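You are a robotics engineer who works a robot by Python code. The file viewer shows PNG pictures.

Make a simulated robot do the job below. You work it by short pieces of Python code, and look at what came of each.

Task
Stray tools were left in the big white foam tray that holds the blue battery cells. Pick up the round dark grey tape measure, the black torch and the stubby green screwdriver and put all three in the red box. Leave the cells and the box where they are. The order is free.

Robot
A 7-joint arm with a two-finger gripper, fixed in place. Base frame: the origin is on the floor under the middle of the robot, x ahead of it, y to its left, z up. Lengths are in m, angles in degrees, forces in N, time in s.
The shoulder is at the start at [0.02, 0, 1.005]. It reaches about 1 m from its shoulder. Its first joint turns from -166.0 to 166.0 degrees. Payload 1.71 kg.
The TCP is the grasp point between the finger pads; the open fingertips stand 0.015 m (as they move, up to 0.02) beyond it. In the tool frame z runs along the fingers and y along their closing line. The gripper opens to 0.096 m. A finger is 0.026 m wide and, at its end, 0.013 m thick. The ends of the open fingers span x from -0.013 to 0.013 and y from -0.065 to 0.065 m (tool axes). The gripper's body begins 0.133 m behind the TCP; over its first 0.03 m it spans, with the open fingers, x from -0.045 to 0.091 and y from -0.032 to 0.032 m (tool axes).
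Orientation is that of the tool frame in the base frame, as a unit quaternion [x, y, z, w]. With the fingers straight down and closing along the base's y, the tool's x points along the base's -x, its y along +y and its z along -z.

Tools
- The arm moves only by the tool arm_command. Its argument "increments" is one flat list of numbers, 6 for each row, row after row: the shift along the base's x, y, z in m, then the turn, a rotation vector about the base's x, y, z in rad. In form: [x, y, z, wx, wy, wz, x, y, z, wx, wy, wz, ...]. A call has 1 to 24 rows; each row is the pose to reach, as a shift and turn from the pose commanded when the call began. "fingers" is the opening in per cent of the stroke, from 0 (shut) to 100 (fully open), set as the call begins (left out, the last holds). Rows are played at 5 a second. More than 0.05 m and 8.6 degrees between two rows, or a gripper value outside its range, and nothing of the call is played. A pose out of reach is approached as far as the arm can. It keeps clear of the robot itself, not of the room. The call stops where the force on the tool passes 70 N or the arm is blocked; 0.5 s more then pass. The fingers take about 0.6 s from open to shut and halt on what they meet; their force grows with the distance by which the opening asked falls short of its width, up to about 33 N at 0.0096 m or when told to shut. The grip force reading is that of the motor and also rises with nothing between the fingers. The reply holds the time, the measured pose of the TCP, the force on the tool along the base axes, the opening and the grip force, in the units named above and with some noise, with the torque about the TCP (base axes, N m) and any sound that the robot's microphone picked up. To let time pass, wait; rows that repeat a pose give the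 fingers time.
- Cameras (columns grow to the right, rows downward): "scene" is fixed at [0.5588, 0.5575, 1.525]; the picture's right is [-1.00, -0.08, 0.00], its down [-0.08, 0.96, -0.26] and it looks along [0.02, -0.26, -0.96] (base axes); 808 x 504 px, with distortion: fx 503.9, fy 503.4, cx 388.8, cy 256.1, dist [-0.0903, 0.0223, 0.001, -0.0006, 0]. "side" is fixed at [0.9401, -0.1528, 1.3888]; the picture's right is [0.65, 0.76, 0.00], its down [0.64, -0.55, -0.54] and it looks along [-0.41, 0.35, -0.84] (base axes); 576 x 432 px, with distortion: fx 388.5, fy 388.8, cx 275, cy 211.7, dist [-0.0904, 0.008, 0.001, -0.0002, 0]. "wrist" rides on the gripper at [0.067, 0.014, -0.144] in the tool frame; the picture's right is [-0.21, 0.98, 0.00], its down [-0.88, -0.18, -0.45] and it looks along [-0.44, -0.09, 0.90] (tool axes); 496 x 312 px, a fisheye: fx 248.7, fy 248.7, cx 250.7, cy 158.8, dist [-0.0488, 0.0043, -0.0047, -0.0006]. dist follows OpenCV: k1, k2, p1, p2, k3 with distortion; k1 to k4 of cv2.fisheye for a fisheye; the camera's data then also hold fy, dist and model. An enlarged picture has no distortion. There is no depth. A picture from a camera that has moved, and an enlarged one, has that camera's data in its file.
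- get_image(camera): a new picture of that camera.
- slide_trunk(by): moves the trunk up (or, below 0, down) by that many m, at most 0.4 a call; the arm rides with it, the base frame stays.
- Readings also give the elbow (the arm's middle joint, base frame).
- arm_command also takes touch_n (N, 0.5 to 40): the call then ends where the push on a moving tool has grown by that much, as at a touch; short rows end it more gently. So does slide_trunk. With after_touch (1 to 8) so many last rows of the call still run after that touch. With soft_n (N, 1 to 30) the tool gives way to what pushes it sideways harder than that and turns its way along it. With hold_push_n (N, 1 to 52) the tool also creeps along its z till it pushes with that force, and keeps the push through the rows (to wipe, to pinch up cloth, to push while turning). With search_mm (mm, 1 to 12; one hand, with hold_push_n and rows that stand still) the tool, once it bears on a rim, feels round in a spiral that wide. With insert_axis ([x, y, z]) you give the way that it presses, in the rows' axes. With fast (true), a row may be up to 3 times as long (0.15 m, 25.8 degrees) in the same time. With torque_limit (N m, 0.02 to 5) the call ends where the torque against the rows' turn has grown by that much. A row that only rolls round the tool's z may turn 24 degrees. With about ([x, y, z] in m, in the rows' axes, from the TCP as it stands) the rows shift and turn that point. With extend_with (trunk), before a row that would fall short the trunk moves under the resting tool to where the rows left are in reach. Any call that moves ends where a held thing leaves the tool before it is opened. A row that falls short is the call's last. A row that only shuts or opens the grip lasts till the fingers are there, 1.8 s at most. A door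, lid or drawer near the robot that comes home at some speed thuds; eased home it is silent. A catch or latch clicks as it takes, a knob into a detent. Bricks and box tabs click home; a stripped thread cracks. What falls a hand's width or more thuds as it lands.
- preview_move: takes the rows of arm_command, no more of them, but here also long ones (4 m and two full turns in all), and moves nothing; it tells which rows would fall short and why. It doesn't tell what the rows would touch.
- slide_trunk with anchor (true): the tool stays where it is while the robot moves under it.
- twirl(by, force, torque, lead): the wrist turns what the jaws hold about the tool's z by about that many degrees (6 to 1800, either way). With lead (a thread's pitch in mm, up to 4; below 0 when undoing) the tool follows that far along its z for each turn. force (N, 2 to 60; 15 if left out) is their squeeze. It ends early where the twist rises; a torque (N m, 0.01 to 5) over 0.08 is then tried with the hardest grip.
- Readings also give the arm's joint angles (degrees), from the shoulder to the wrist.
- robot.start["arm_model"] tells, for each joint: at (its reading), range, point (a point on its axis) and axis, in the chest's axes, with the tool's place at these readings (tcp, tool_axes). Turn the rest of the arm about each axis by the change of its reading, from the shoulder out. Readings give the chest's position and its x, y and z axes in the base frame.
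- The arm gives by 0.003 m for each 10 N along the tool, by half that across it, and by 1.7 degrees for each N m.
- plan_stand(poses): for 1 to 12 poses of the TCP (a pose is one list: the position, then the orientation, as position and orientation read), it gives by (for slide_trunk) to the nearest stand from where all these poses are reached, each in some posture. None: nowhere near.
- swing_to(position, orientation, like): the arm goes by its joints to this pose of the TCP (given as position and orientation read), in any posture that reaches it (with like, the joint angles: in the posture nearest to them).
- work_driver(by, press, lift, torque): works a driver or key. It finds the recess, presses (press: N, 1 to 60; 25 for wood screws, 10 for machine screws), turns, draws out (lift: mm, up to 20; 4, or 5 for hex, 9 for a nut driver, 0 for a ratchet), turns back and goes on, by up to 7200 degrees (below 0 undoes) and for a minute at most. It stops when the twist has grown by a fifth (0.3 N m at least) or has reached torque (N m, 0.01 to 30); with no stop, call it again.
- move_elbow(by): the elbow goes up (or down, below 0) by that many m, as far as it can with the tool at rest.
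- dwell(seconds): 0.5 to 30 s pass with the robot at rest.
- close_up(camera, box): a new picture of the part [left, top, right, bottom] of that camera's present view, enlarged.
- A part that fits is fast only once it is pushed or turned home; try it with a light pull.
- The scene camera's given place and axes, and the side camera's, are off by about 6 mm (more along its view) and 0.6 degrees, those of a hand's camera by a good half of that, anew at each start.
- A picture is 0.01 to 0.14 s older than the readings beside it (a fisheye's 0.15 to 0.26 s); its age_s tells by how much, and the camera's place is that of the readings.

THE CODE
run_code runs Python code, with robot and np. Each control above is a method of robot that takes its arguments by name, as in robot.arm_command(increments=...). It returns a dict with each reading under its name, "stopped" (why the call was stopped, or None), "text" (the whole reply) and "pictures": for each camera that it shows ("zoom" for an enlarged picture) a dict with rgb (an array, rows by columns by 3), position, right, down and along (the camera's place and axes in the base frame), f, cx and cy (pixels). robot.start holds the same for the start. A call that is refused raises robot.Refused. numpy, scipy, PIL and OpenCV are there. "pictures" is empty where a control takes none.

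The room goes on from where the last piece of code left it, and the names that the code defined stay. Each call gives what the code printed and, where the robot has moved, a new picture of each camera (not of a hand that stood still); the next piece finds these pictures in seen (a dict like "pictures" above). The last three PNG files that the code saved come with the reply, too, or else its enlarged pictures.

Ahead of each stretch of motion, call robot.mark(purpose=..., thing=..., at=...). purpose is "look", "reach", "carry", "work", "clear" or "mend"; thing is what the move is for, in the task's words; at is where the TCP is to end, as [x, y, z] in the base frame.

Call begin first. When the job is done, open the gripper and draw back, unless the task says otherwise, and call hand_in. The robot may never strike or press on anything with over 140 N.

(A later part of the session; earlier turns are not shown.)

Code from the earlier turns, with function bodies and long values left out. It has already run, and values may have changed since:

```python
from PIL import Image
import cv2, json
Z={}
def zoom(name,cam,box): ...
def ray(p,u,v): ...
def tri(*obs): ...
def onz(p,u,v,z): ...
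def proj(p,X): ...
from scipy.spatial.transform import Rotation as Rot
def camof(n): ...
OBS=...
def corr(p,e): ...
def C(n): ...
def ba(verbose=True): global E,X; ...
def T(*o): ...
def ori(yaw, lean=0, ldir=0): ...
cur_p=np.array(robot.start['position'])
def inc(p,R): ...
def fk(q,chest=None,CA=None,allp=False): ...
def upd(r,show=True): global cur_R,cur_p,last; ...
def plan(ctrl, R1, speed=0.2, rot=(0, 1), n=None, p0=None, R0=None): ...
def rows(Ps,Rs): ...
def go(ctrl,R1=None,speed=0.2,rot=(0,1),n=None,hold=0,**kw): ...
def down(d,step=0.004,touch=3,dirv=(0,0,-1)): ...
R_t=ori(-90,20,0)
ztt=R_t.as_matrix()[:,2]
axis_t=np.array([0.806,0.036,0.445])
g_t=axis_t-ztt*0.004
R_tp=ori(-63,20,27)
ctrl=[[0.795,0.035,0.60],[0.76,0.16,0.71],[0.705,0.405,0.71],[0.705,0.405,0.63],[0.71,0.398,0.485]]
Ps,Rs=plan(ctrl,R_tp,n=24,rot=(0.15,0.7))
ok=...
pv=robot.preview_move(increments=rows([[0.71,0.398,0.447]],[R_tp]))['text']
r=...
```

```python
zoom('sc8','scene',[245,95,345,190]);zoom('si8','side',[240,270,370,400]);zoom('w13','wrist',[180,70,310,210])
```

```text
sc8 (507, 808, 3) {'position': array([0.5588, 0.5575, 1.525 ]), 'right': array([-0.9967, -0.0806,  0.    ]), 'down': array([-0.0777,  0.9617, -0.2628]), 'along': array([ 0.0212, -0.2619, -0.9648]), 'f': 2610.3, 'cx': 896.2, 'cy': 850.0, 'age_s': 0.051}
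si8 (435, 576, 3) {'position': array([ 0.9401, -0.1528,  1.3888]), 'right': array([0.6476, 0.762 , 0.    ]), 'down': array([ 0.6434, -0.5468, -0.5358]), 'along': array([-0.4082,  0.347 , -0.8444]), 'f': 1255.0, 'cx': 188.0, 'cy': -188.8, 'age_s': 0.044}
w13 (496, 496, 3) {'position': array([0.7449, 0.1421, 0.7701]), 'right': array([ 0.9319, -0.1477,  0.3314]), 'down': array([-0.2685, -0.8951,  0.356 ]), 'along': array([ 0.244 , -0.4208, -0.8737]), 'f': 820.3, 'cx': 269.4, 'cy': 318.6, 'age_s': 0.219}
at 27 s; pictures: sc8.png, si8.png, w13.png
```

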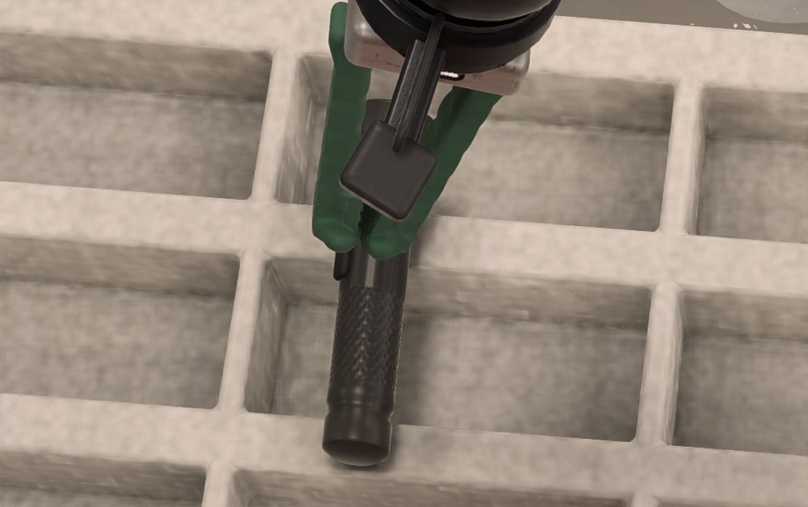

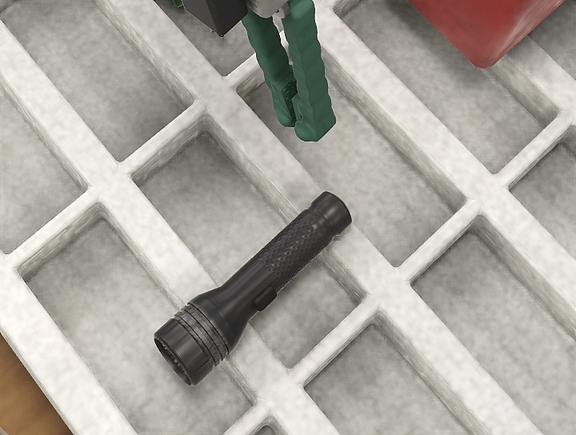

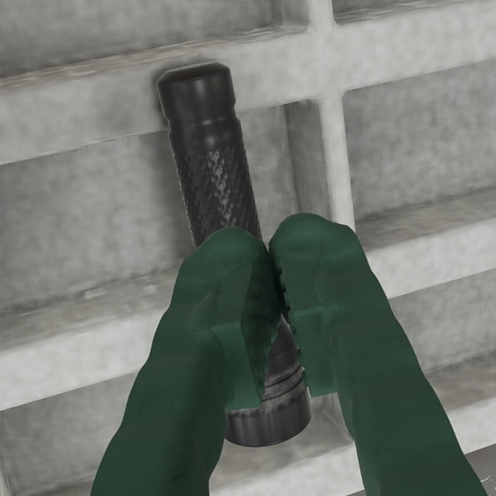

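```python
print('tail',T(('sc8',357,438),('si8',330,214),('w13',196,95)))
print('switch',T(('sc8',340,263),('si8',266,300)))
for uv in[(340,300),(406,300),(327,400),(393,400)]: print('sc',onz(C('sc8'),*uv,0.444))
for uv in[(182,200),(252,190)]: print('w',onz(C('w13'),*uv,0.444))
# overlay of tool-frame points on the picture of the failed grip
p=C('w12');im=cv2.resize(Z['w12']['rgb'],None,fx=2,fy=2,interpolation=cv2.INTER_CUBIC)
im=np.clip((im/255.)**0.7*255,0,255).astype(np.uint8)
Rg=Rot.from_quat([0.696,0.697,0.122,0.123]).as_matrix();pg=np.array([0.8054,0.0353,0.4483])
for y in(-0.0145,0.0145):
    for z in(-0.02,-0.01,0,0.01,0.02):
        uv=proj(p,pg+Rg@[0.009,y,z])*2;cv2.circle(im,tuple(int(a) for a in uv),3,(255,0,0) if z else (255,255,0),-1)
    for x in(-0.03,-0.015,0.03,0.045):
        uv=proj(p,pg+Rg@[x,y,0.004])*2;cv2.circle(im,tuple(int(a) for a in uv),3,(0,255,255),-1)
Image.fromarray(im).save('o.png')
```

```text
tail (array([0.8195, 0.0916, 0.445 ]), [0.0014, 0.0007, 0.002])
switch (array([0.835 , 0.0138, 0.4564]), [0.0002, 0.0002])
sc [0.836 0.026 0.444]
sc [0.8062 0.0235 0.444 ]
sc [0.8352 0.0755 0.444 ]
sc [0.8057 0.073  0.444 ]
w [0.8065 0.0486 0.444 ]
w [0.8374 0.0458 0.444 ]
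at 27 s; pictures: o.png
```

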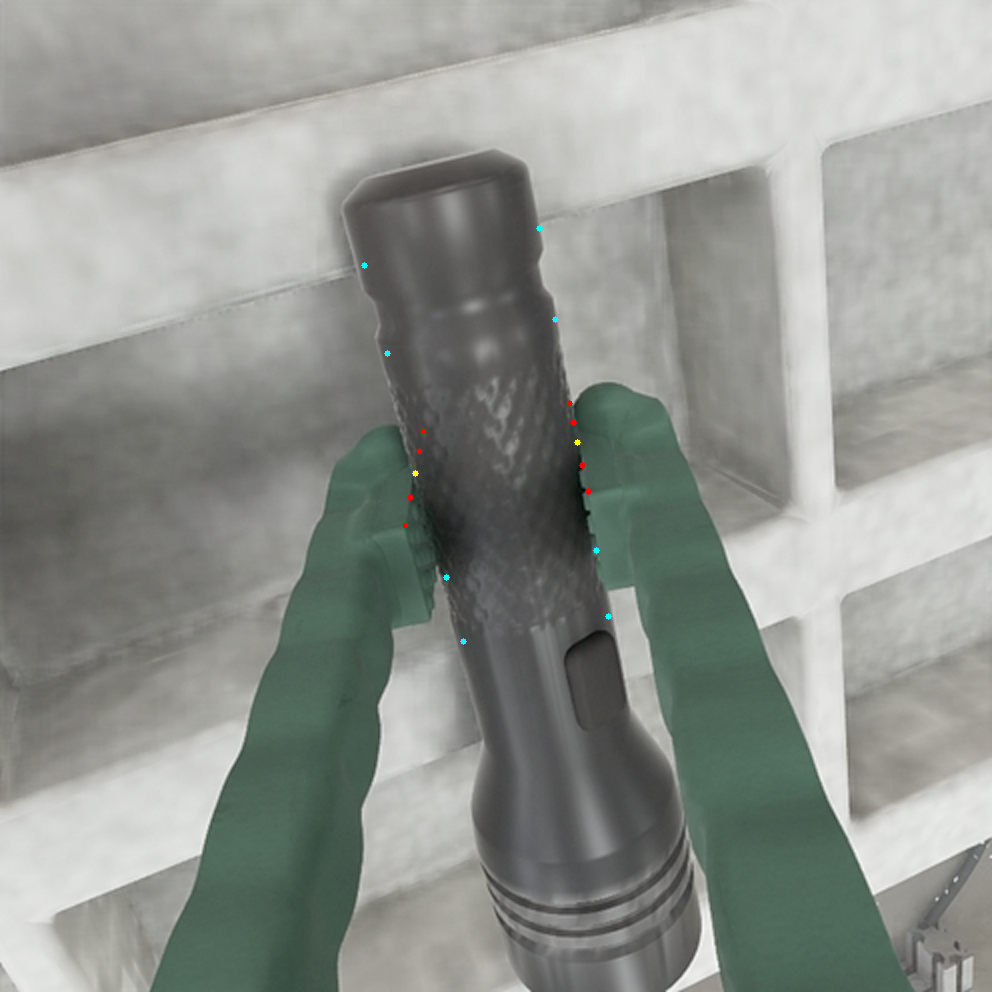

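```python
axis_t=np.array([0.8215,0.039,0.444])
for lean in(20,22,24,26):
    R_t=ori(-90,lean,0);ztt=R_t.as_matrix()[:,2];g_t=axis_t+ztt*0.003
    print(lean,robot.preview_move(increments=rows([g_t+[0.004,0,-0.003]],[R_t]))['text'][:100])
R_t=ori(-90,24,0);ztt=R_t.as_matrix()[:,2];g_t=axis_t+ztt*0.003
robot.mark(purpose='mend',thing='black torch',at=g_t.tolist())
r=go([g_t-ztt*0.11,g_t-ztt*0.045],R_t,speed=0.12,fingers=60,rot=(0,0.9))
p=zoom('w14','wrist',[160,40,340,240])
im=cv2.resize(p['rgb'],None,fx=2,fy=2,interpolation=cv2.INTER_CUBIC)
for y in(0.026,0.039,0.052):
  for s in(-1,1):
    uv=proj(C('w14'),np.array([axis_t[0],y,axis_t[2]])+s*0.0145*R_t.as_matrix()[:,1])*2;cv2.circle(im,tuple(int(round(a)) for a in uv),3,(255,255,0),-1)
Image.fromarray(im).save('w14.png')
```

```text
20 would fall short: row 1 (row 1: the arm is stretched; short by 0.026 m and 0.0 degrees; no clear pos
22 would fall short: row 1 (row 1: the arm is stretched; short by 0.013 m and 0.0 degrees; no clear pos
24 every row is in reach
26 every row is in reach
rows 9
time_s: 29.5
position: [0.8035, 0.0398, 0.483]
orientation: [0.69, 0.694, 0.146, 0.145]
ft_force: [0.1, 0.3, -0.2]
moment: [0.03, 0.01, 0.01]
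grip_width: 0.0575
grasp_force: 0.1
joint angles: [-8.5, 82.7, -12.2, 53.1, 23.6, 21.2, 78.9]
elbow: [0.4195, 0.054, 0.9406]
joints allow a turn about the tool's z of: [110.0, -300.0]
trunk travel left (down, up): [-0.005, 0.381]
chest position: [0.0153, -0.0014, 0.9253]
chest axes: [[0.9999, 0.0, -0.0167], [0.0, 1.0, 0.0], [0.0167, 0.0, 0.9999]]
w14 (496, 496, 3) {'position': array([0.7577, 0.1081, 0.6202]), 'right': array([ 0.8967, -0.2012,  0.3941]), 'down': array([-0.3428, -0.879 ,  0.3314]), 'along': array([ 0.2799, -0.4323, -0.8572]), 'f': 540.3, 'cx': 249.7, 'cy': 301.1, 'age_s': 0.216}
at 29 s; pictures: scene, wrist, side, w14.png
```

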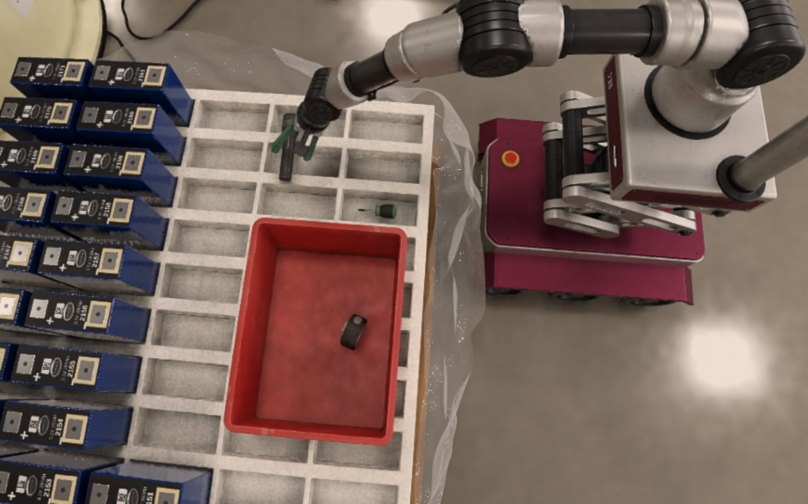

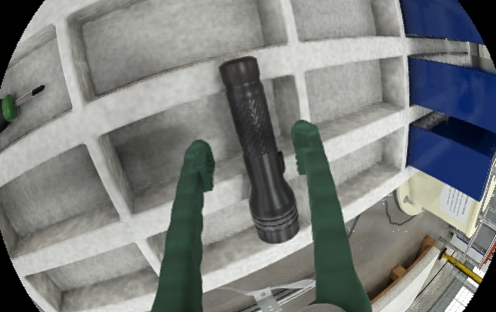

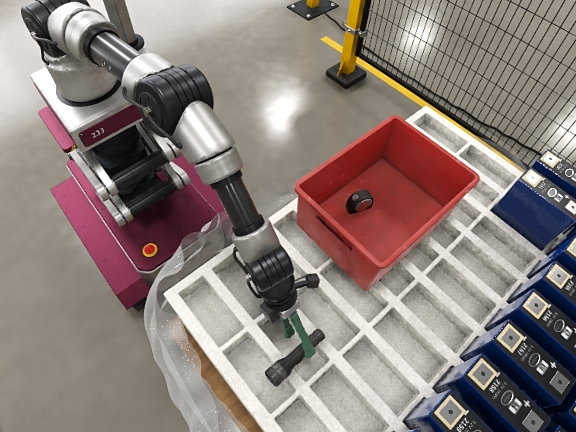

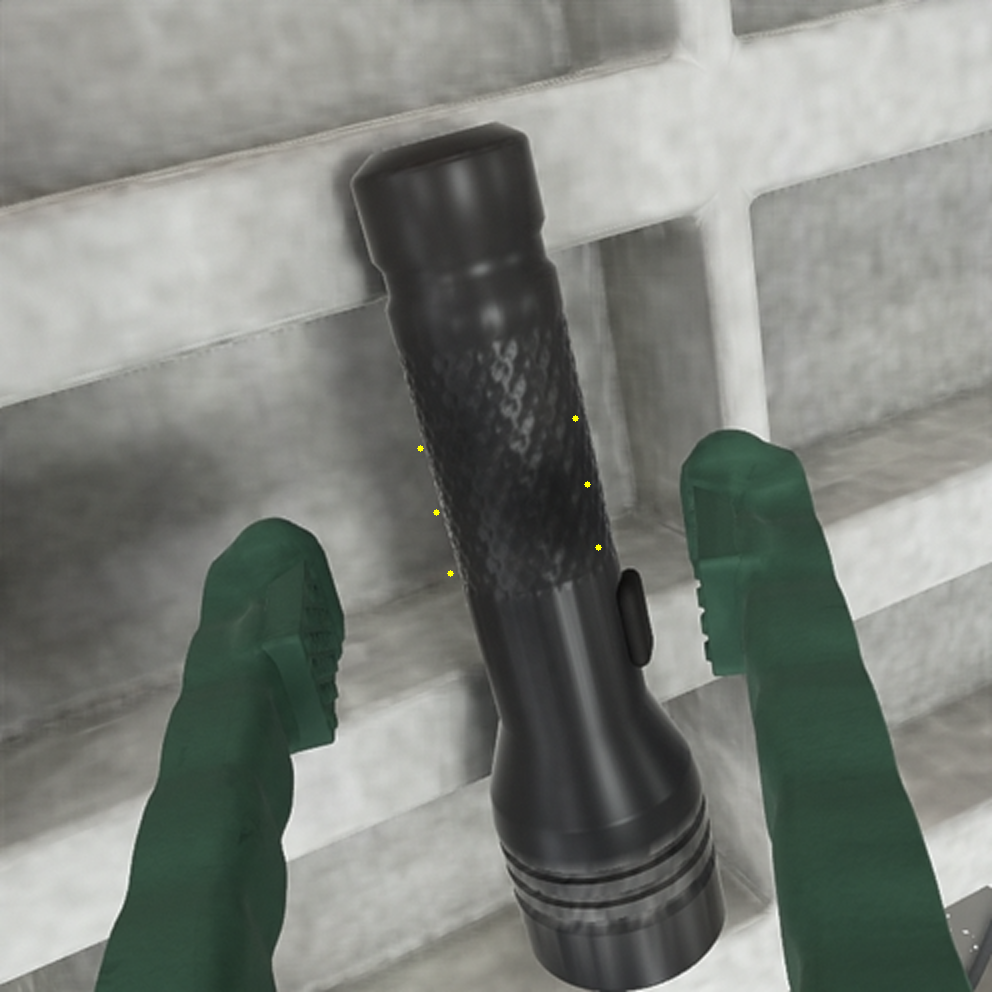

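```python
axis_t=np.array([0.823,0.038,0.4445]);g_t=axis_t+ztt*0.004
robot.mark(purpose='mend',thing='black torch',at=g_t.tolist())
r=go([g_t],R_t,speed=0.06)
print('err',cur_p-g_t)
if r['stopped'] is None and np.linalg.norm(r['ft_force'])<4 and np.linalg.norm(cur_p-g_t)<0.004:
    upd(robot.arm_command(increments=[0]*12,fingers=0))
    zoom('w15','wrist',[160,40,340,270])
    robot.mark(purpose='carry',thing='black torch',at=[0.71,0.398,0.46])
    r=go([cur_p+[-0.005,0,0.04]],speed=0.04)
    zoom('w16','wrist',[160,40,340,270]);zoom('si9','side',[240,290,370,400])
```

```text
rows 5
time_s: 30.8
position: [0.8237, 0.0392, 0.4399]
orientation: [0.693, 0.691, 0.147, 0.145]
ft_force: [-1.0, 0.0, -0.8]
moment: [0.01, 0.0, 0.0]
grip_width: 0.0575
grasp_force: 0.0
joint angles: [-7.7, 93.7, -15.8, 35.0, 23.3, 28.0, 83.9]
elbow: [0.4176, 0.0438, 0.8608]
joints allow a turn about the tool's z of: [90.0, -270.0]
trunk travel left (down, up): [-0.005, 0.381]
chest position: [0.0154, -0.0014, 0.9253]
chest axes: [[0.9999, 0.0, -0.0167], [0.0, 1.0, 0.0], [0.0167, 0.0, 0.9999]]
err [-0.0009  0.0012 -0.0009]
time_s: 32.2
position: [0.8235, 0.0375, 0.4411]
orientation: [0.693, 0.69, 0.145, 0.146]
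ft_force: [1.2, -0.2, 0.1]
mean force: [0.07, 0.26, 0.37]
moment: [0.02, 0.01, 0.04]
grip_width: 0.0272
grasp_force: 32.3
joint angles: [-7.8, 94.0, -16.3, 34.2, 23.1, 28.7, 84.7]
elbow: [0.4139, 0.045, 0.8606]
joints allow a turn about the tool's z of: [90.0, -270.0]
trunk travel left (down, up): [-0.005, 0.381]
chest position: [0.0155, -0.0014, 0.9252]
chest axes: [[0.9999, 0.0, -0.0169], [0.0, 1.0, 0.0], [0.0169, 0.0, 0.9999]]
w15 (496, 496, 3) {'position': array([0.7802, 0.1075, 0.5778]), 'right': array([ 0.8939, -0.2096,  0.3961]), 'down': array([-0.3525, -0.8747,  0.3326]), 'along': array([ 0.2768, -0.437 , -0.8558]), 'f': 462.3, 'cx': 249.5, 'cy': 257.7, 'age_s': 0.221}
rows 7
time_s: 34.1
position: [0.8198, 0.0389, 0.4836]
orientation: [0.694, 0.689, 0.147, 0.146]
ft_force: [0.1, -0.5, -2.0]
moment: [0.07, 0.03, 0.01]
grip_width: 0.0272
grasp_force: 32.5
joint angles: [-8.5, 85.7, -14.3, 46.1, 23.5, 25.2, 81.6]
elbow: [0.4197, 0.0509, 0.9195]
joints allow a turn about the tool's z of: [100.0, -290.0]
trunk travel left (down, up): [-0.005, 0.381]
chest position: [0.0155, -0.0014, 0.9252]
chest axes: [[0.9999, 0.0, -0.0169], [0.0, 1.0, 0.0], [0.0169, 0.0, 0.9999]]
w16 (496, 496, 3) {'position': array([0.7747, 0.1063, 0.6205]), 'right': array([ 0.8929, -0.2142,  0.3963]), 'down': array([-0.3559, -0.8747,  0.329 ]), 'along': array([ 0.276 , -0.4347, -0.8572]), 'f': 462.3, 'cx': 249.5, 'cy': 257.7, 'age_s': 0.23}
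si9 (435, 576, 3) {'position': array([ 0.9401, -0.1528,  1.3888]), 'right': array([0.6476, 0.762 , 0.    ]), 'down': array([ 0.6434, -0.5468, -0.5358]), 'along': array([-0.4082,  0.347 , -0.8444]), 'f': 1475.0, 'cx': 170.5, 'cy': -298.3, 'age_s': 0.022}
at 34 s; pictures: scene, wrist, side, w15.png, w16.png, si9.png
```

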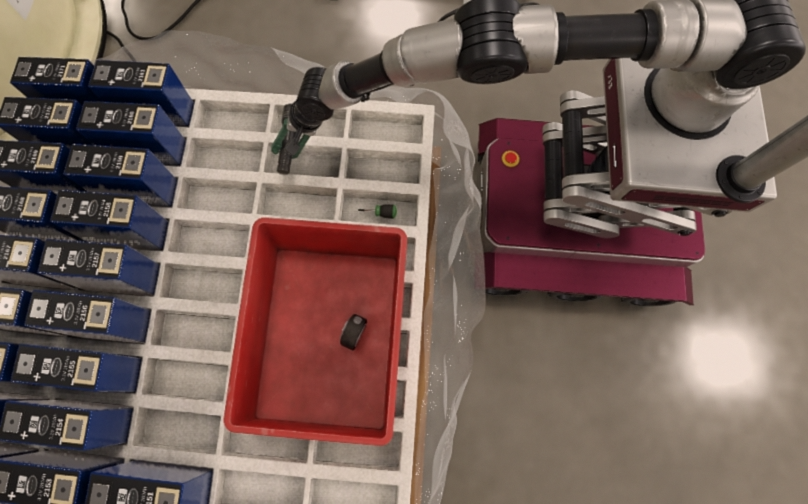

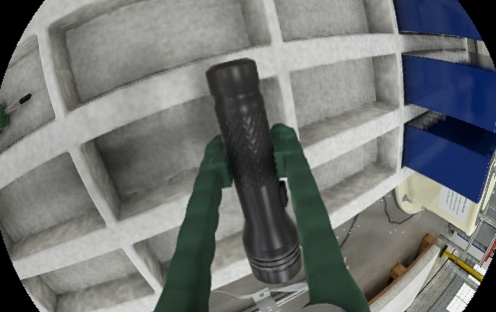

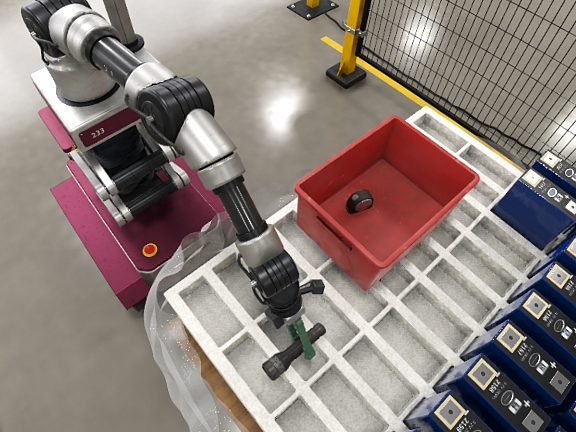

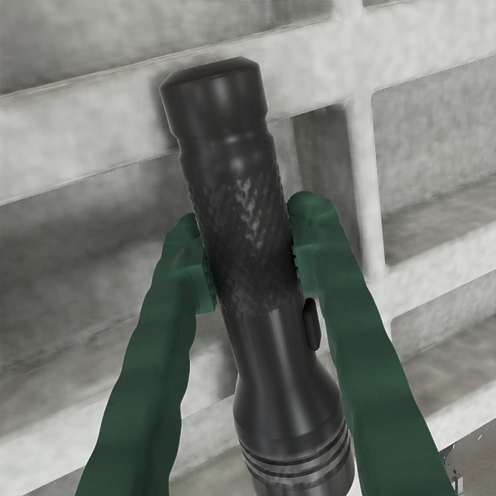

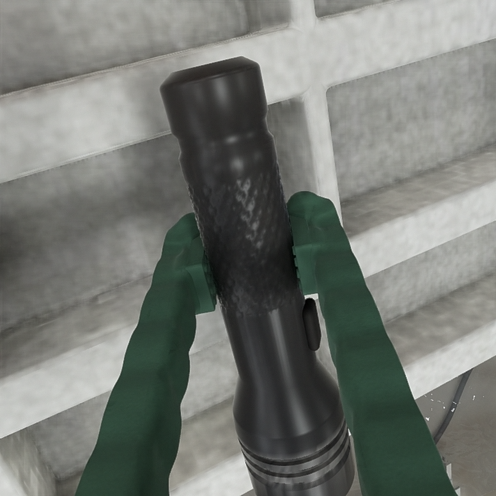

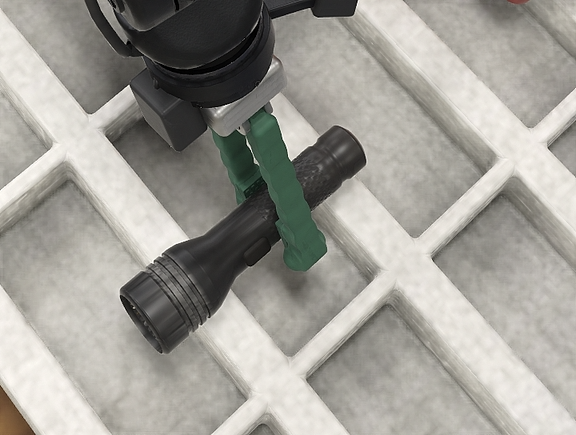

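```python
R_tp=ori(-63,19,27)
print(robot.preview_move(increments=rows([[0.708,0.396,0.452]],[R_tp]))['text'])
ctrl=[[0.80,0.04,0.61],[0.76,0.16,0.71],[0.705,0.403,0.71],[0.705,0.403,0.63],[0.708,0.396,0.485]]
Ps,Rs=plan(ctrl,R_tp,n=24,rot=(0.1,0.7))
ok=True
for p,R in zip(Ps,Rs):
    ax=R.as_matrix()[:,0];h=p-ax*0.104;t=p+ax*0.064
    if h[1]-0.012<0.28 and t[1]+0.01>0.235 and p[2]<0.66: ok=False
print(ok)
if ok:
    robot.mark(purpose='carry',thing='black torch',at=[0.708,0.396,0.46])
    r=go(ctrl,R_tp,n=24,rot=(0.1,0.7))
```

```text
every row is in reach
True
rows 24
time_s: 39.4
position: [0.7073, 0.3947, 0.4822]
orientation: [0.514, 0.841, 0.14, 0.089]
ft_force: [0.6, -0.3, -2.0]
moment: [0.03, 0.05, 0.01]
grip_width: 0.0268
grasp_force: 32.4
joint angles: [-35.1, 87.8, -13.7, 39.2, 17.4, 34.3, 87.0]
elbow: [0.3558, 0.225, 0.901]
joints allow a turn about the tool's z of: [90.0, -280.0]
trunk travel left (down, up): [-0.005, 0.381]
chest position: [0.0155, -0.0013, 0.9252]
chest axes: [[0.9999, 0.0, -0.0169], [0.0, 1.0, -0.0001], [0.0169, 0.0001, 0.9999]]
at 39 s; pictures: scene, wrist, side
```

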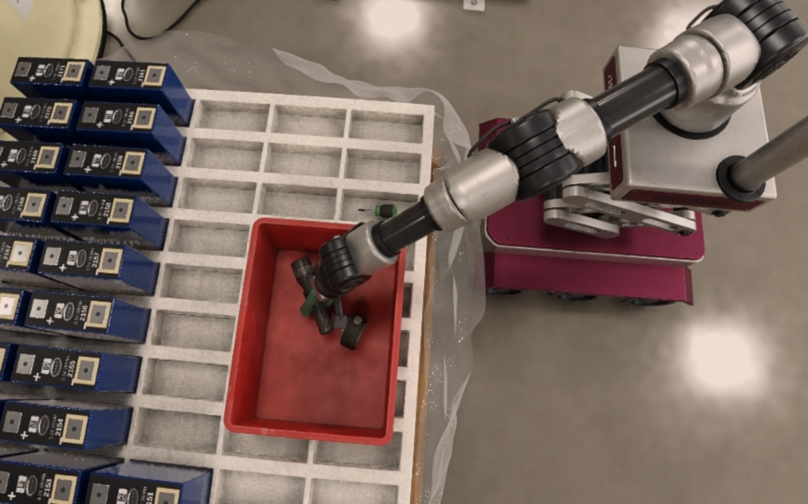

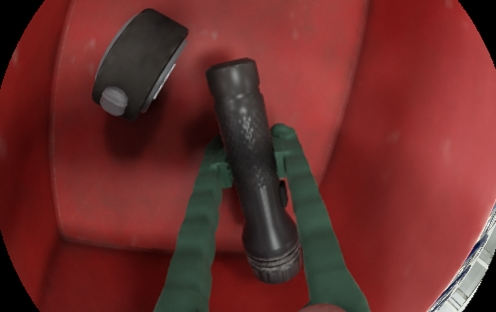

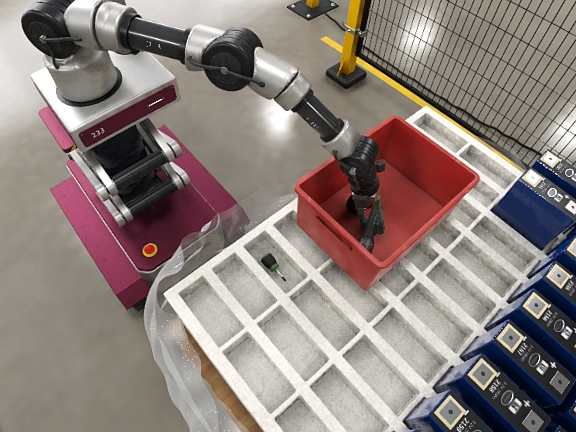

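```python
r=down(0.021,step=0.0035,touch=3)
```

```text
time_s: 41.1
position: [0.7068, 0.3957, 0.4636]
orientation: [0.515, 0.841, 0.14, 0.088]
ft_force: [0.3, 0.2, -1.9]
moment: [0.03, 0.06, 0.01]
grip_width: 0.0268
grasp_force: 32.8
joint angles: [-34.8, 91.4, -14.0, 34.7, 17.3, 35.1, 87.9]
elbow: [0.3531, 0.2232, 0.8781]
joints allow a turn about the tool's z of: [90.0, -270.0]
trunk travel left (down, up): [-0.005, 0.381]
chest position: [0.0154, -0.0013, 0.9253]
chest axes: [[0.9999, 0.0, -0.0168], [0.0, 1.0, -0.0001], [0.0168, 0.0001, 0.9999]]
at 41 s; pictures: scene, wrist, side
```

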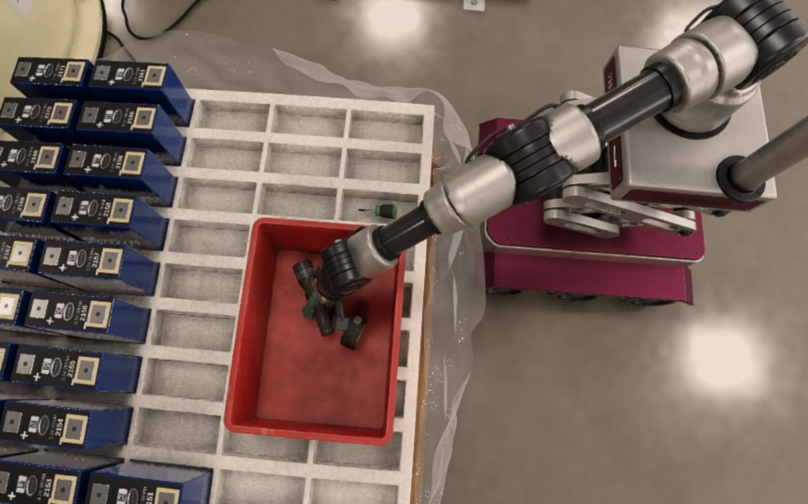

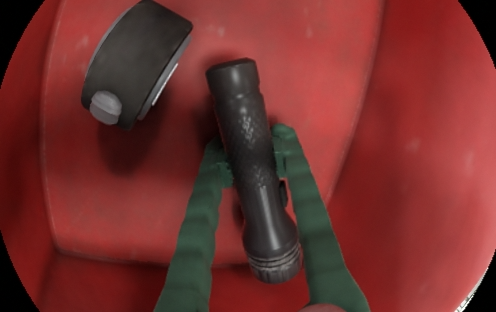

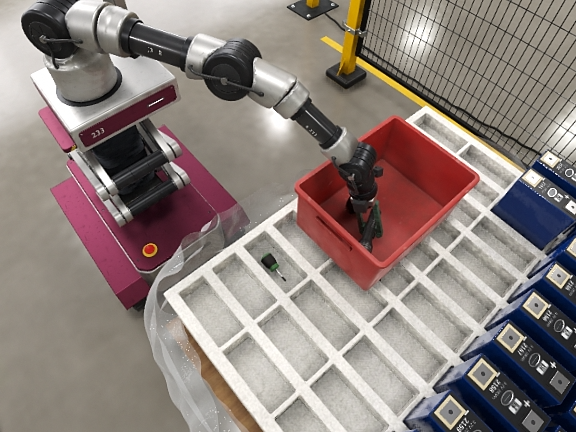

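```python
robot.mark(purpose='clear',thing='black torch',at=cur_p.tolist())
upd(robot.arm_command(increments=[0]*12,fingers=45))
print('sd handle',T(('sc3',480,285),('w3',199,222)))
for uv in[(480,219),(480,351),(480,285),(559,290),(361,278),(206,271)]: print(uv,onz(C('sc3'),*uv,0.401))
for uv in[(165,222),(235,216),(197,181),(208,292)]: print(uv,onz(C('w3'),*uv,0.401))
for uv in[(300,175),(336,172)]: print(uv,onz(C('w7'),*uv,0.401))
# pad geometry in the tool frame, from the picture w14
Rg=Rot.from_quat([0.69,0.694,0.146,0.145]).as_matrix();pg=np.array([0.8035,0.0398,0.483])
def intool(n,u,v,x,pg,Rg):
    o,d=ray(C(n),u,v);o=Rg.T@(o-pg);d=Rg.T@d;return o+d*(x-o[0])/d[0]
for nm,uv,x in[('R pad front',(695,487),.008),('R pad back',(700,560),.008),('R pad back far',(715,675),-.008),('L pad front',(302,563),.008),('L pad back',(300,643),.008),('L pad back far',(335,742),-.008),('R top',(735,430),.013),('L top',(275,518),.013),('R out',(800,455),.007),('L out',(208,570),.007)]:
    print(nm,intool('w14',uv[0]/2,uv[1]/2,x,pg,Rg))
```

```text
time_s: 41.9
position: [0.7072, 0.396, 0.4637]
orientation: [0.515, 0.842, 0.139, 0.087]
ft_force: [0.2, 0.3, 0.4]
mean force: [0.01, 0.13, -0.78]
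moment: [0.0, -0.01, 0.02]
grip_width: 0.0438
grasp_force: 0.1
joint angles: [-34.7, 91.8, -14.2, 33.8, 17.2, 35.9, 88.1]
elbow: [0.3515, 0.2206, 0.8775]
joints allow a turn about the tool's z of: [90.0, -270.0]
trunk travel left (down, up): [-0.005, 0.381]
chest position: [0.0154, -0.0013, 0.9252]
chest axes: [[0.9999, 0.0, -0.0167], [0.0, 1.0, -0.0001], [0.0167, 0.0001, 0.9999]]
sd handle (array([0.5725, 0.14  , 0.3941]), [0.0012, 0.0012])
(480, 219) [0.575  0.1237 0.401 ]
(480, 351) [0.5721 0.1608 0.401 ]
(480, 285) [0.5736 0.1423 0.401 ]
(559, 290) [0.5526 0.142  0.401 ]
(361, 278) [0.6052 0.143  0.401 ]
(206, 271) [0.6463 0.1445 0.401 ]
(165, 222) [0.5674 0.1224 0.401 ]
(235, 216) [0.5718 0.1579 0.401 ]
(197, 181) [0.5519 0.1412 0.401 ]
(208, 292) [0.6052 0.1391 0.401 ]
(300, 175) [0.5726 0.1212 0.401 ]
(336, 172) [0.5773 0.1585 0.401 ]
R pad front [0.008  0.0312 0.0094]
R pad back [ 0.008   0.0277 -0.0165]
R pad back far [-0.008   0.0273 -0.0198]
L pad front [ 0.008  -0.0316  0.0086]
L pad back [ 0.008  -0.0271 -0.0195]
L pad back far [-0.008  -0.0266 -0.0202]
R top [0.013  0.0395 0.0175]
L top [ 0.013  -0.0364  0.0179]
R out [0.007  0.0492 0.0169]
L out [ 0.007  -0.0494  0.0158]
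at 42 s; pictures: scene, wrist, side
```

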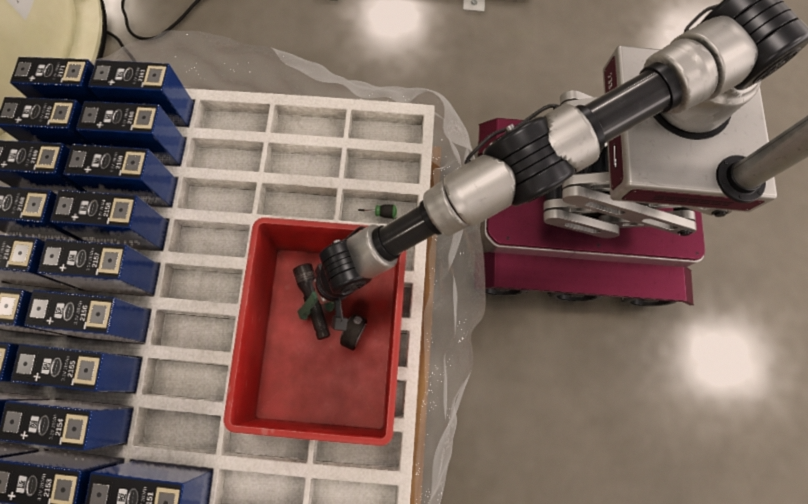

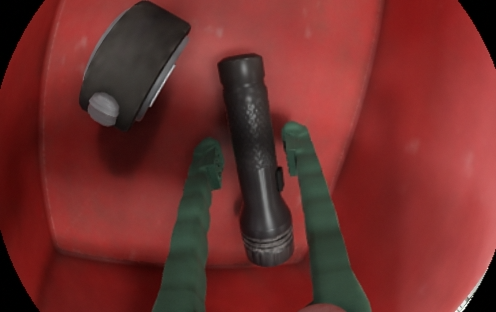

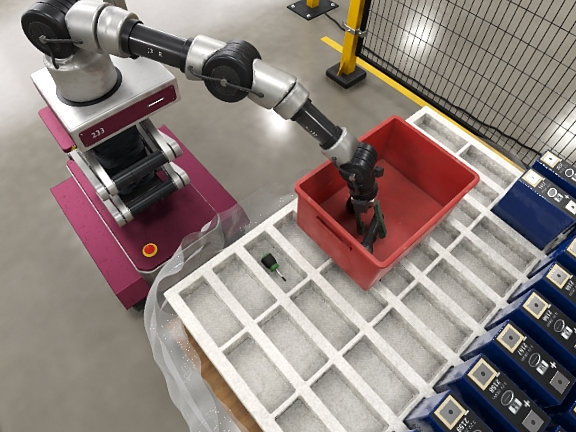

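```python
R_s=ori(0)
robot.mark(purpose='reach',thing='stubby green screwdriver',at=[0.577,0.1435,0.404])
ctrl=[[0.665,0.372,0.69],[0.577,0.1435,0.70],[0.577,0.1435,0.50]]
Ps,Rs=plan(ctrl,R_s,rot=(0.15,0.85));print(Ps)
assert all(p[2]>0.665 for p in Ps if 0.205<p[1]<0.305)
r=go(ctrl,R_s,rot=(0.15,0.85))
zoom('w17','wrist',[170,10,330,230]);zoom('sc9','scene',[320,130,450,240])
```

```text
[[0.7058 0.3952 0.4712]
 [0.7019 0.3927 0.491 ]
 [0.6953 0.3875 0.523 ]
 [0.6869 0.3793 0.5594]
 [0.6775 0.3683 0.5947]
 [0.6669 0.3532 0.6281]
 [0.6548 0.3328 0.6579]
 [0.6412 0.3057 0.6809]
 [0.6269 0.2727 0.6933]
 [0.6131 0.2373 0.6941]
 [0.6002 0.2036 0.6823]
 [0.59   0.1773 0.6569]
 [0.5835 0.1604 0.6235]
 [0.5797 0.1506 0.5868]
 [0.5778 0.1455 0.549 ]
 [0.5771 0.1439 0.5218]
 [0.577  0.1435 0.5055]
 [0.577  0.1435 0.5   ]]
rows 18
time_s: 45.9
position: [0.5782, 0.1424, 0.4988]
orientation: [-0.003, 1.0, 0.005, 0.0]
ft_force: [0.5, -0.5, 0.0]
moment: [0.01, 0.03, 0.01]
grip_width: 0.0438
grasp_force: 0.1
joint angles: [-12.8, 66.0, 2.3, 88.7, -4.2, 24.3, 17.2]
elbow: [0.393, 0.0866, 1.0544]
joints allow a turn about the tool's z of: [200.0, -230.0]
trunk travel left (down, up): [-0.005, 0.381]
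chest position: [0.0154, -0.0014, 0.9252]
chest axes: [[0.9999, 0.0, -0.0168], [0.0, 1.0, 0.0], [0.0168, 0.0, 0.9999]]
w17 (496, 496, 3) {'position': array([0.5105, 0.1544, 0.643 ]), 'right': array([0.2001, 0.9797, 0.01  ]), 'down': array([ 0.8777, -0.1838,  0.4425]), 'along': array([ 0.4354, -0.0797, -0.8967]), 'f': 474.8, 'cx': 249.7, 'cy': 349.1, 'age_s': 0.231}
sc9 (507, 808, 3) {'position': array([0.5588, 0.5575, 1.525 ]), 'right': array([-0.9967, -0.0806,  0.    ]), 'down': array([-0.0777,  0.9617, -0.2628]), 'along': array([ 0.0212, -0.2619, -0.9648]), 'f': 2297.8, 'cx': 421.2, 'cy': 579.9, 'age_s': 0.03}
at 46 s; pictures: scene, wrist, side, w17.png, sc9.png
```

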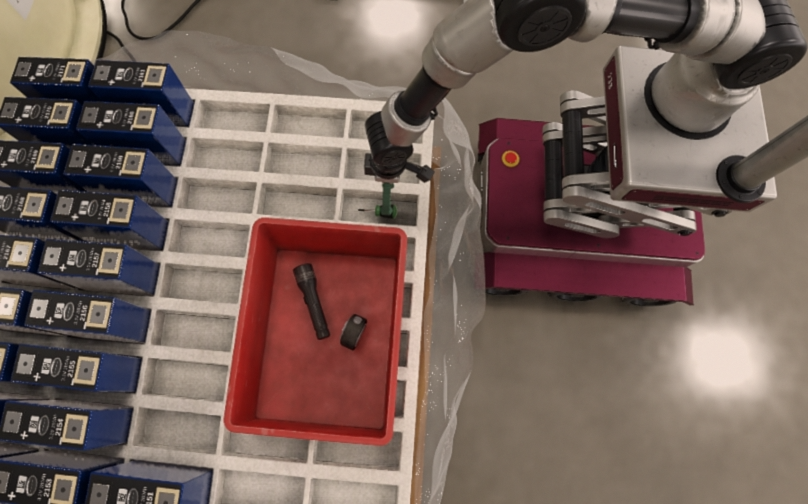

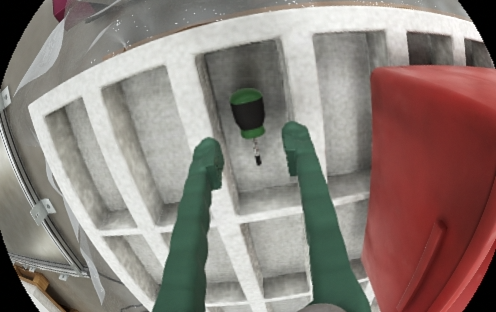

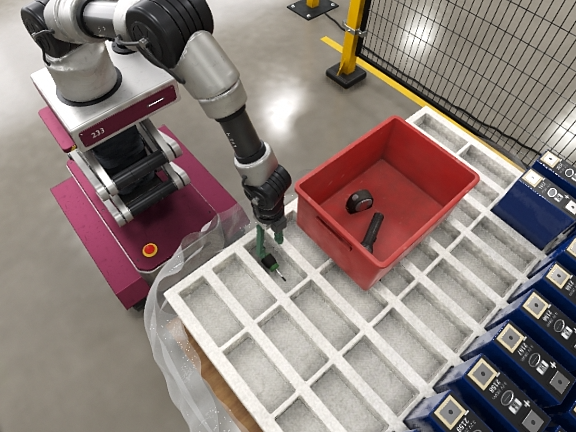

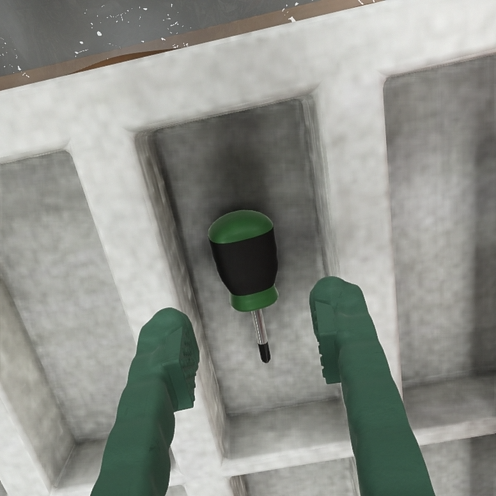

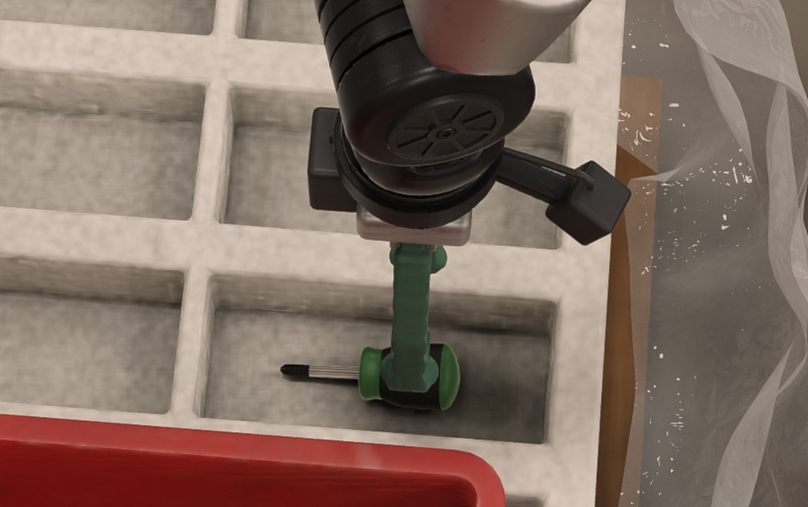

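```python
for nm,uv,z in[('L wall',(134,135),.428),('L wall',(165,245),.428),('L wall',(221,457),.428),('R wall',(316,95),.428),('R wall',(333,240),.428),('L floor',(155,133),.384),('L floor',(228,414),.384),('R floor',(301,99),.384),('R floor',(321,250),.384),('h L',(208,238),.401),('h R',(274,228),.401),('h L',(216,270),.401),('h R',(277,262),.401),('end',(240,209),.401),('front',(256,310),.399),('tip',(267,362),.389)]:
    print(nm,onz(C('w17'),*uv,z))
print('fingers',onz(C('w17'),141,330,cur_p[2]-0.016),onz(C('w17'),361,291,cur_p[2]-0.016))
def ortho(n,z,x0,x1,y0,y1,res=0.00015,p=None):
    p=C(n);xs=np.arange(x0,x1,res);ys=np.arange(y0,y1,res)
    G=np.stack(np.meshgrid(xs,ys,indexing='ij')+(np.full((len(xs),len(ys)),z),),-1) if isinstance(np.meshgrid(xs,ys),tuple) else np.stack(np.meshgrid(xs,ys,indexing='ij')+[np.full((len(xs),len(ys)),z)],-1)
    d=G-p['position'];w=d@p['along'];u=p['cx']+p['f']*(d@p['right'])/w;v=p['cy']+p['f']*(d@p['down'])/w
    im=cv2.remap(p['rgb'],u.astype('f4'),v.astype('f4'),cv2.INTER_CUBIC)
    for y in np.arange(np.ceil(y0*100),y1*100)/100:
        c=int((y-y0)/res);cv2.line(im,(c,0),(c,14),(255,0,0),1);cv2.putText(im,'%d'%round(y*1000),(c-14,28),0,0.45,(255,0,0),1)
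        for x in np.arange(np.ceil(x0*50),x1*50)/50: cv2.circle(im,(c,int((x-x0)/res)),1,(255,0,0),-1)
    return im
Image.fromarray(ortho('w17',.428,.495,.63,.085,.205)).save('o1.png')
```

```text
L wall [0.5069 0.1068 0.428 ]
L wall [0.5543 0.107  0.428 ]
L wall [0.6804 0.1052 0.428 ]
R wall [0.5069 0.1839 0.428 ]
R wall [0.5673 0.1838 0.428 ]
L floor [0.5079 0.108  0.384 ]
L floor [0.6809 0.1078 0.384 ]
R floor [0.5071 0.1824 0.384 ]
R floor [0.5836 0.1825 0.384 ]
h L [0.5609 0.124  0.401 ]
h R [0.5625 0.1584 0.401 ]
h L [0.5784 0.1242 0.401 ]
h R [0.5805 0.1569 0.401 ]
end [0.5498 0.1432 0.401 ]
front [0.6059 0.1407 0.399 ]
tip [0.645  0.1404 0.389 ]
fingers [0.5721 0.1011 0.4828] [0.573  0.1842 0.4828]
at 46 s; pictures: o1.png
```

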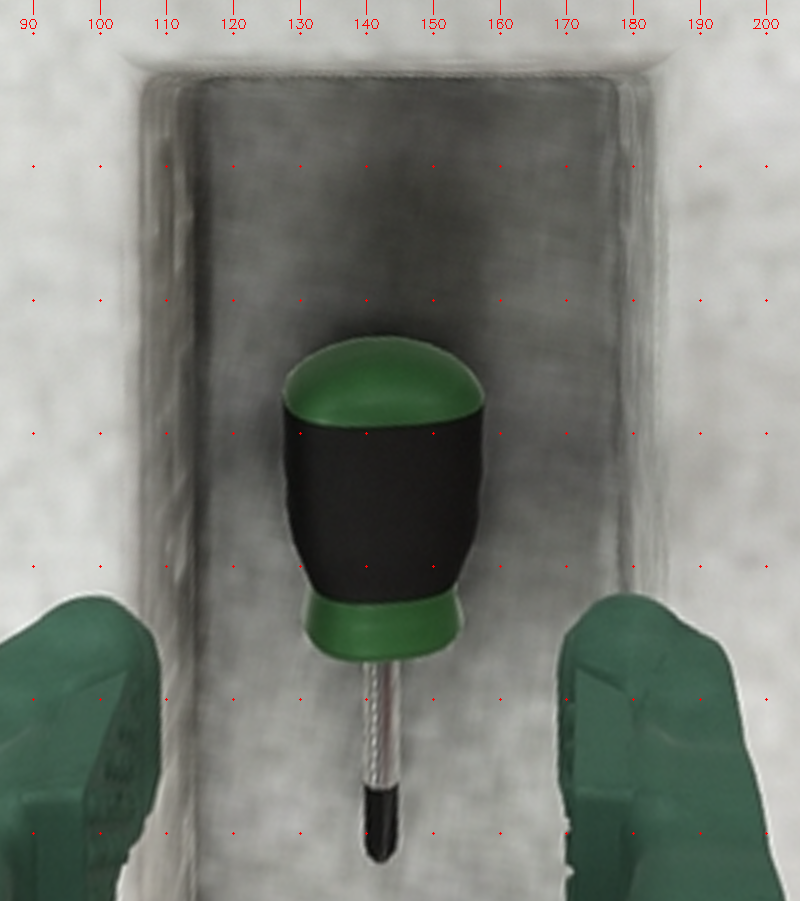

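```python
robot.mark(purpose='reach',thing='stubby green screwdriver',at=[0.577,0.143,0.404])
r=go([cur_p+[-0.0012,0.0004,-0.046]],speed=0.06,fingers=39.5)
zoom('w18','wrist',[170,10,330,230])
Image.fromarray(ortho('w18',.428,.495,.63,.085,.205)).save('o1.png')
zoom('si10','side',[230,215,320,295])
```

```text
rows 5
time_s: 47.2
position: [0.5764, 0.1427, 0.4525]
orientation: [-0.002, 1.0, 0.005, -0.002]
ft_force: [0.2, 0.4, -0.5]
moment: [-0.04, 0.06, -0.02]
grip_width: 0.0376
grasp_force: 0.1
joint angles: [-13.1, 71.9, 2.0, 84.8, -4.1, 22.4, 17.2]
elbow: [0.4029, 0.0904, 1.0139]
joints allow a turn about the tool's z of: [200.0, -230.0]
trunk travel left (down, up): [-0.005, 0.381]
chest position: [0.0154, -0.0013, 0.9252]
chest axes: [[0.9999, 0.0, -0.0168], [0.0, 1.0, -0.0001], [0.0168, 0.0001, 0.9999]]
w18 (496, 496, 3) {'position': array([0.51  , 0.1571, 0.5985]), 'right': array([0.2001, 0.9797, 0.0088]), 'down': array([ 0.8786, -0.1834,  0.441 ]), 'along': array([ 0.4338, -0.0806, -0.8974]), 'f': 474.8, 'cx': 249.7, 'cy': 349.1, 'age_s': 0.225}
si10 (435, 576, 3) {'position': array([ 0.9401, -0.1528,  1.3888]), 'right': array([0.6476, 0.762 , 0.    ]), 'down': array([ 0.6434, -0.5468, -0.5358]), 'along': array([-0.4082,  0.347 , -0.8444]), 'f': 2103.4, 'cx': 287.9, 'cy': -17.7, 'age_s': 0.017}
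at 47 s; pictures: scene, wrist, side, w18.png, o1.png, si10.png
```

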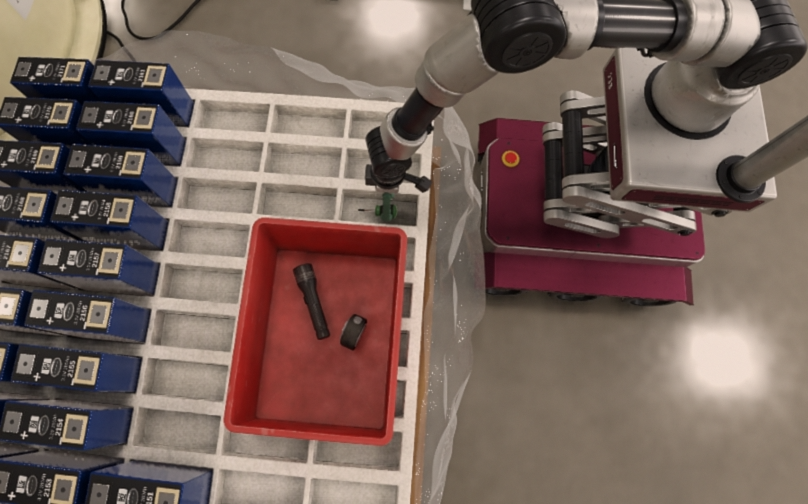

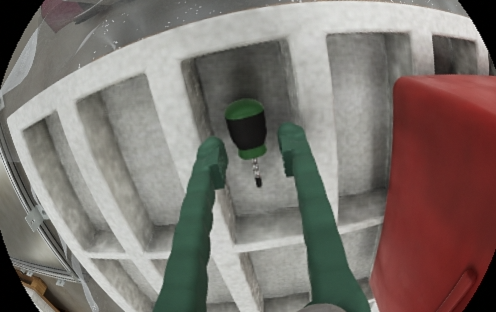

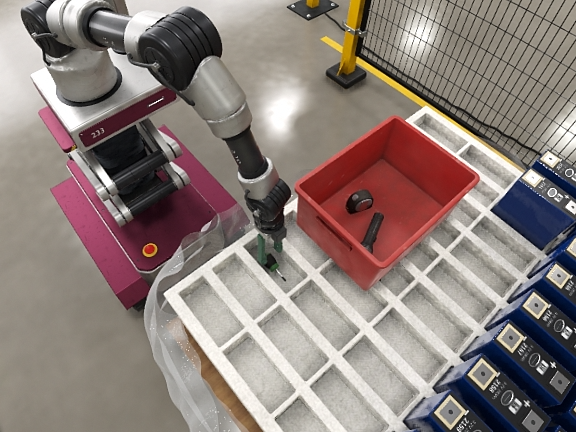

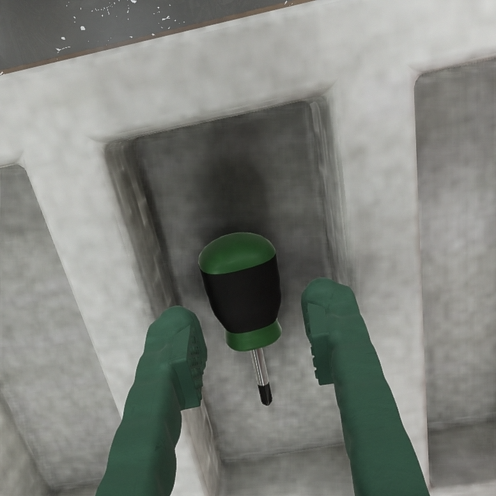

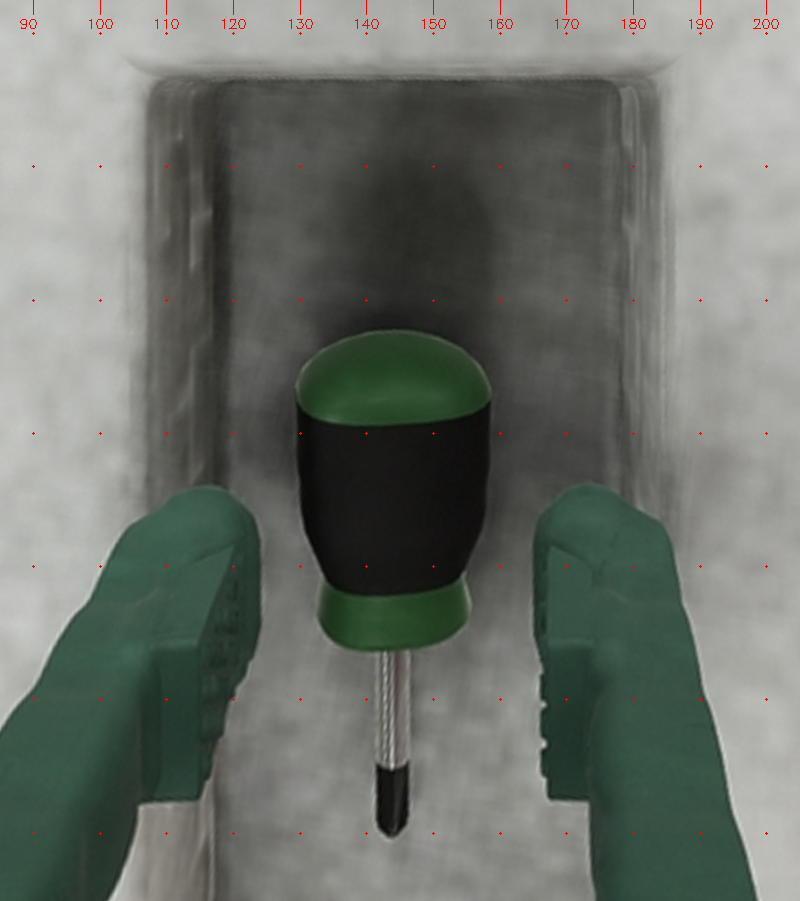

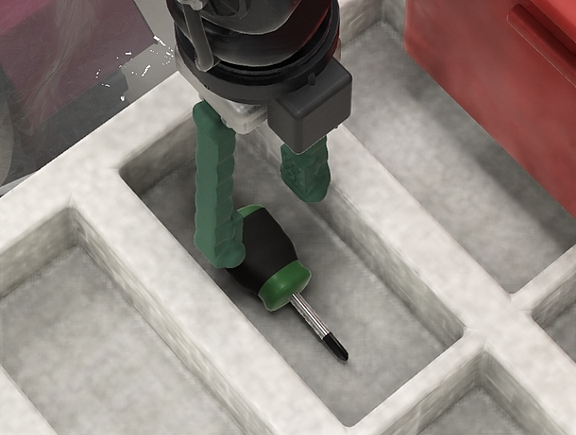

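```python
r=down(0.050,step=0.004,touch=4)
zoom('w19','wrist',[170,40,330,240]);zoom('si11','side',[230,215,320,295])
```

```text
time_s: 50.2
position: [0.5772, 0.1436, 0.4124]
orientation: [-0.002, 1.0, 0.005, -0.001]
ft_force: [0.6, 0.2, 0.3]
moment: [-0.02, 0.0, 0.0]
grip_width: 0.0376
grasp_force: 0.1
joint angles: [-13.2, 77.2, 1.9, 80.8, -4.0, 21.0, 17.1]
elbow: [0.4083, 0.0913, 0.9801]
joints allow a turn about the tool's z of: [200.0, -230.0]
trunk travel left (down, up): [-0.005, 0.381]
chest position: [0.0155, -0.0013, 0.9252]
chest axes: [[0.9999, 0.0, -0.0169], [0.0, 1.0, -0.0001], [0.0169, 0.0001, 0.9999]]
stopped in row 12: the force on the tool changed by as much as was asked; the commanded pose now lies on the row's line, as far along as the tool got
w19 (496, 496, 3) {'position': array([0.5085, 0.1572, 0.5573]), 'right': array([0.2023, 0.9793, 0.0103]), 'down': array([ 0.8776, -0.186 ,  0.4418]), 'along': array([ 0.4346, -0.0804, -0.897 ]), 'f': 547.2, 'cx': 249.6, 'cy': 301.1, 'age_s': 0.246}
si11 (435, 576, 3) {'position': array([ 0.9401, -0.1528,  1.3888]), 'right': array([0.6476, 0.762 , 0.    ]), 'down': array([ 0.6434, -0.5468, -0.5358]), 'along': array([-0.4082,  0.347 , -0.8444]), 'f': 2103.4, 'cx': 287.9, 'cy': -17.7, 'age_s': 0.038}
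at 50 s; pictures: scene, wrist, side, w19.png, si11.png
```

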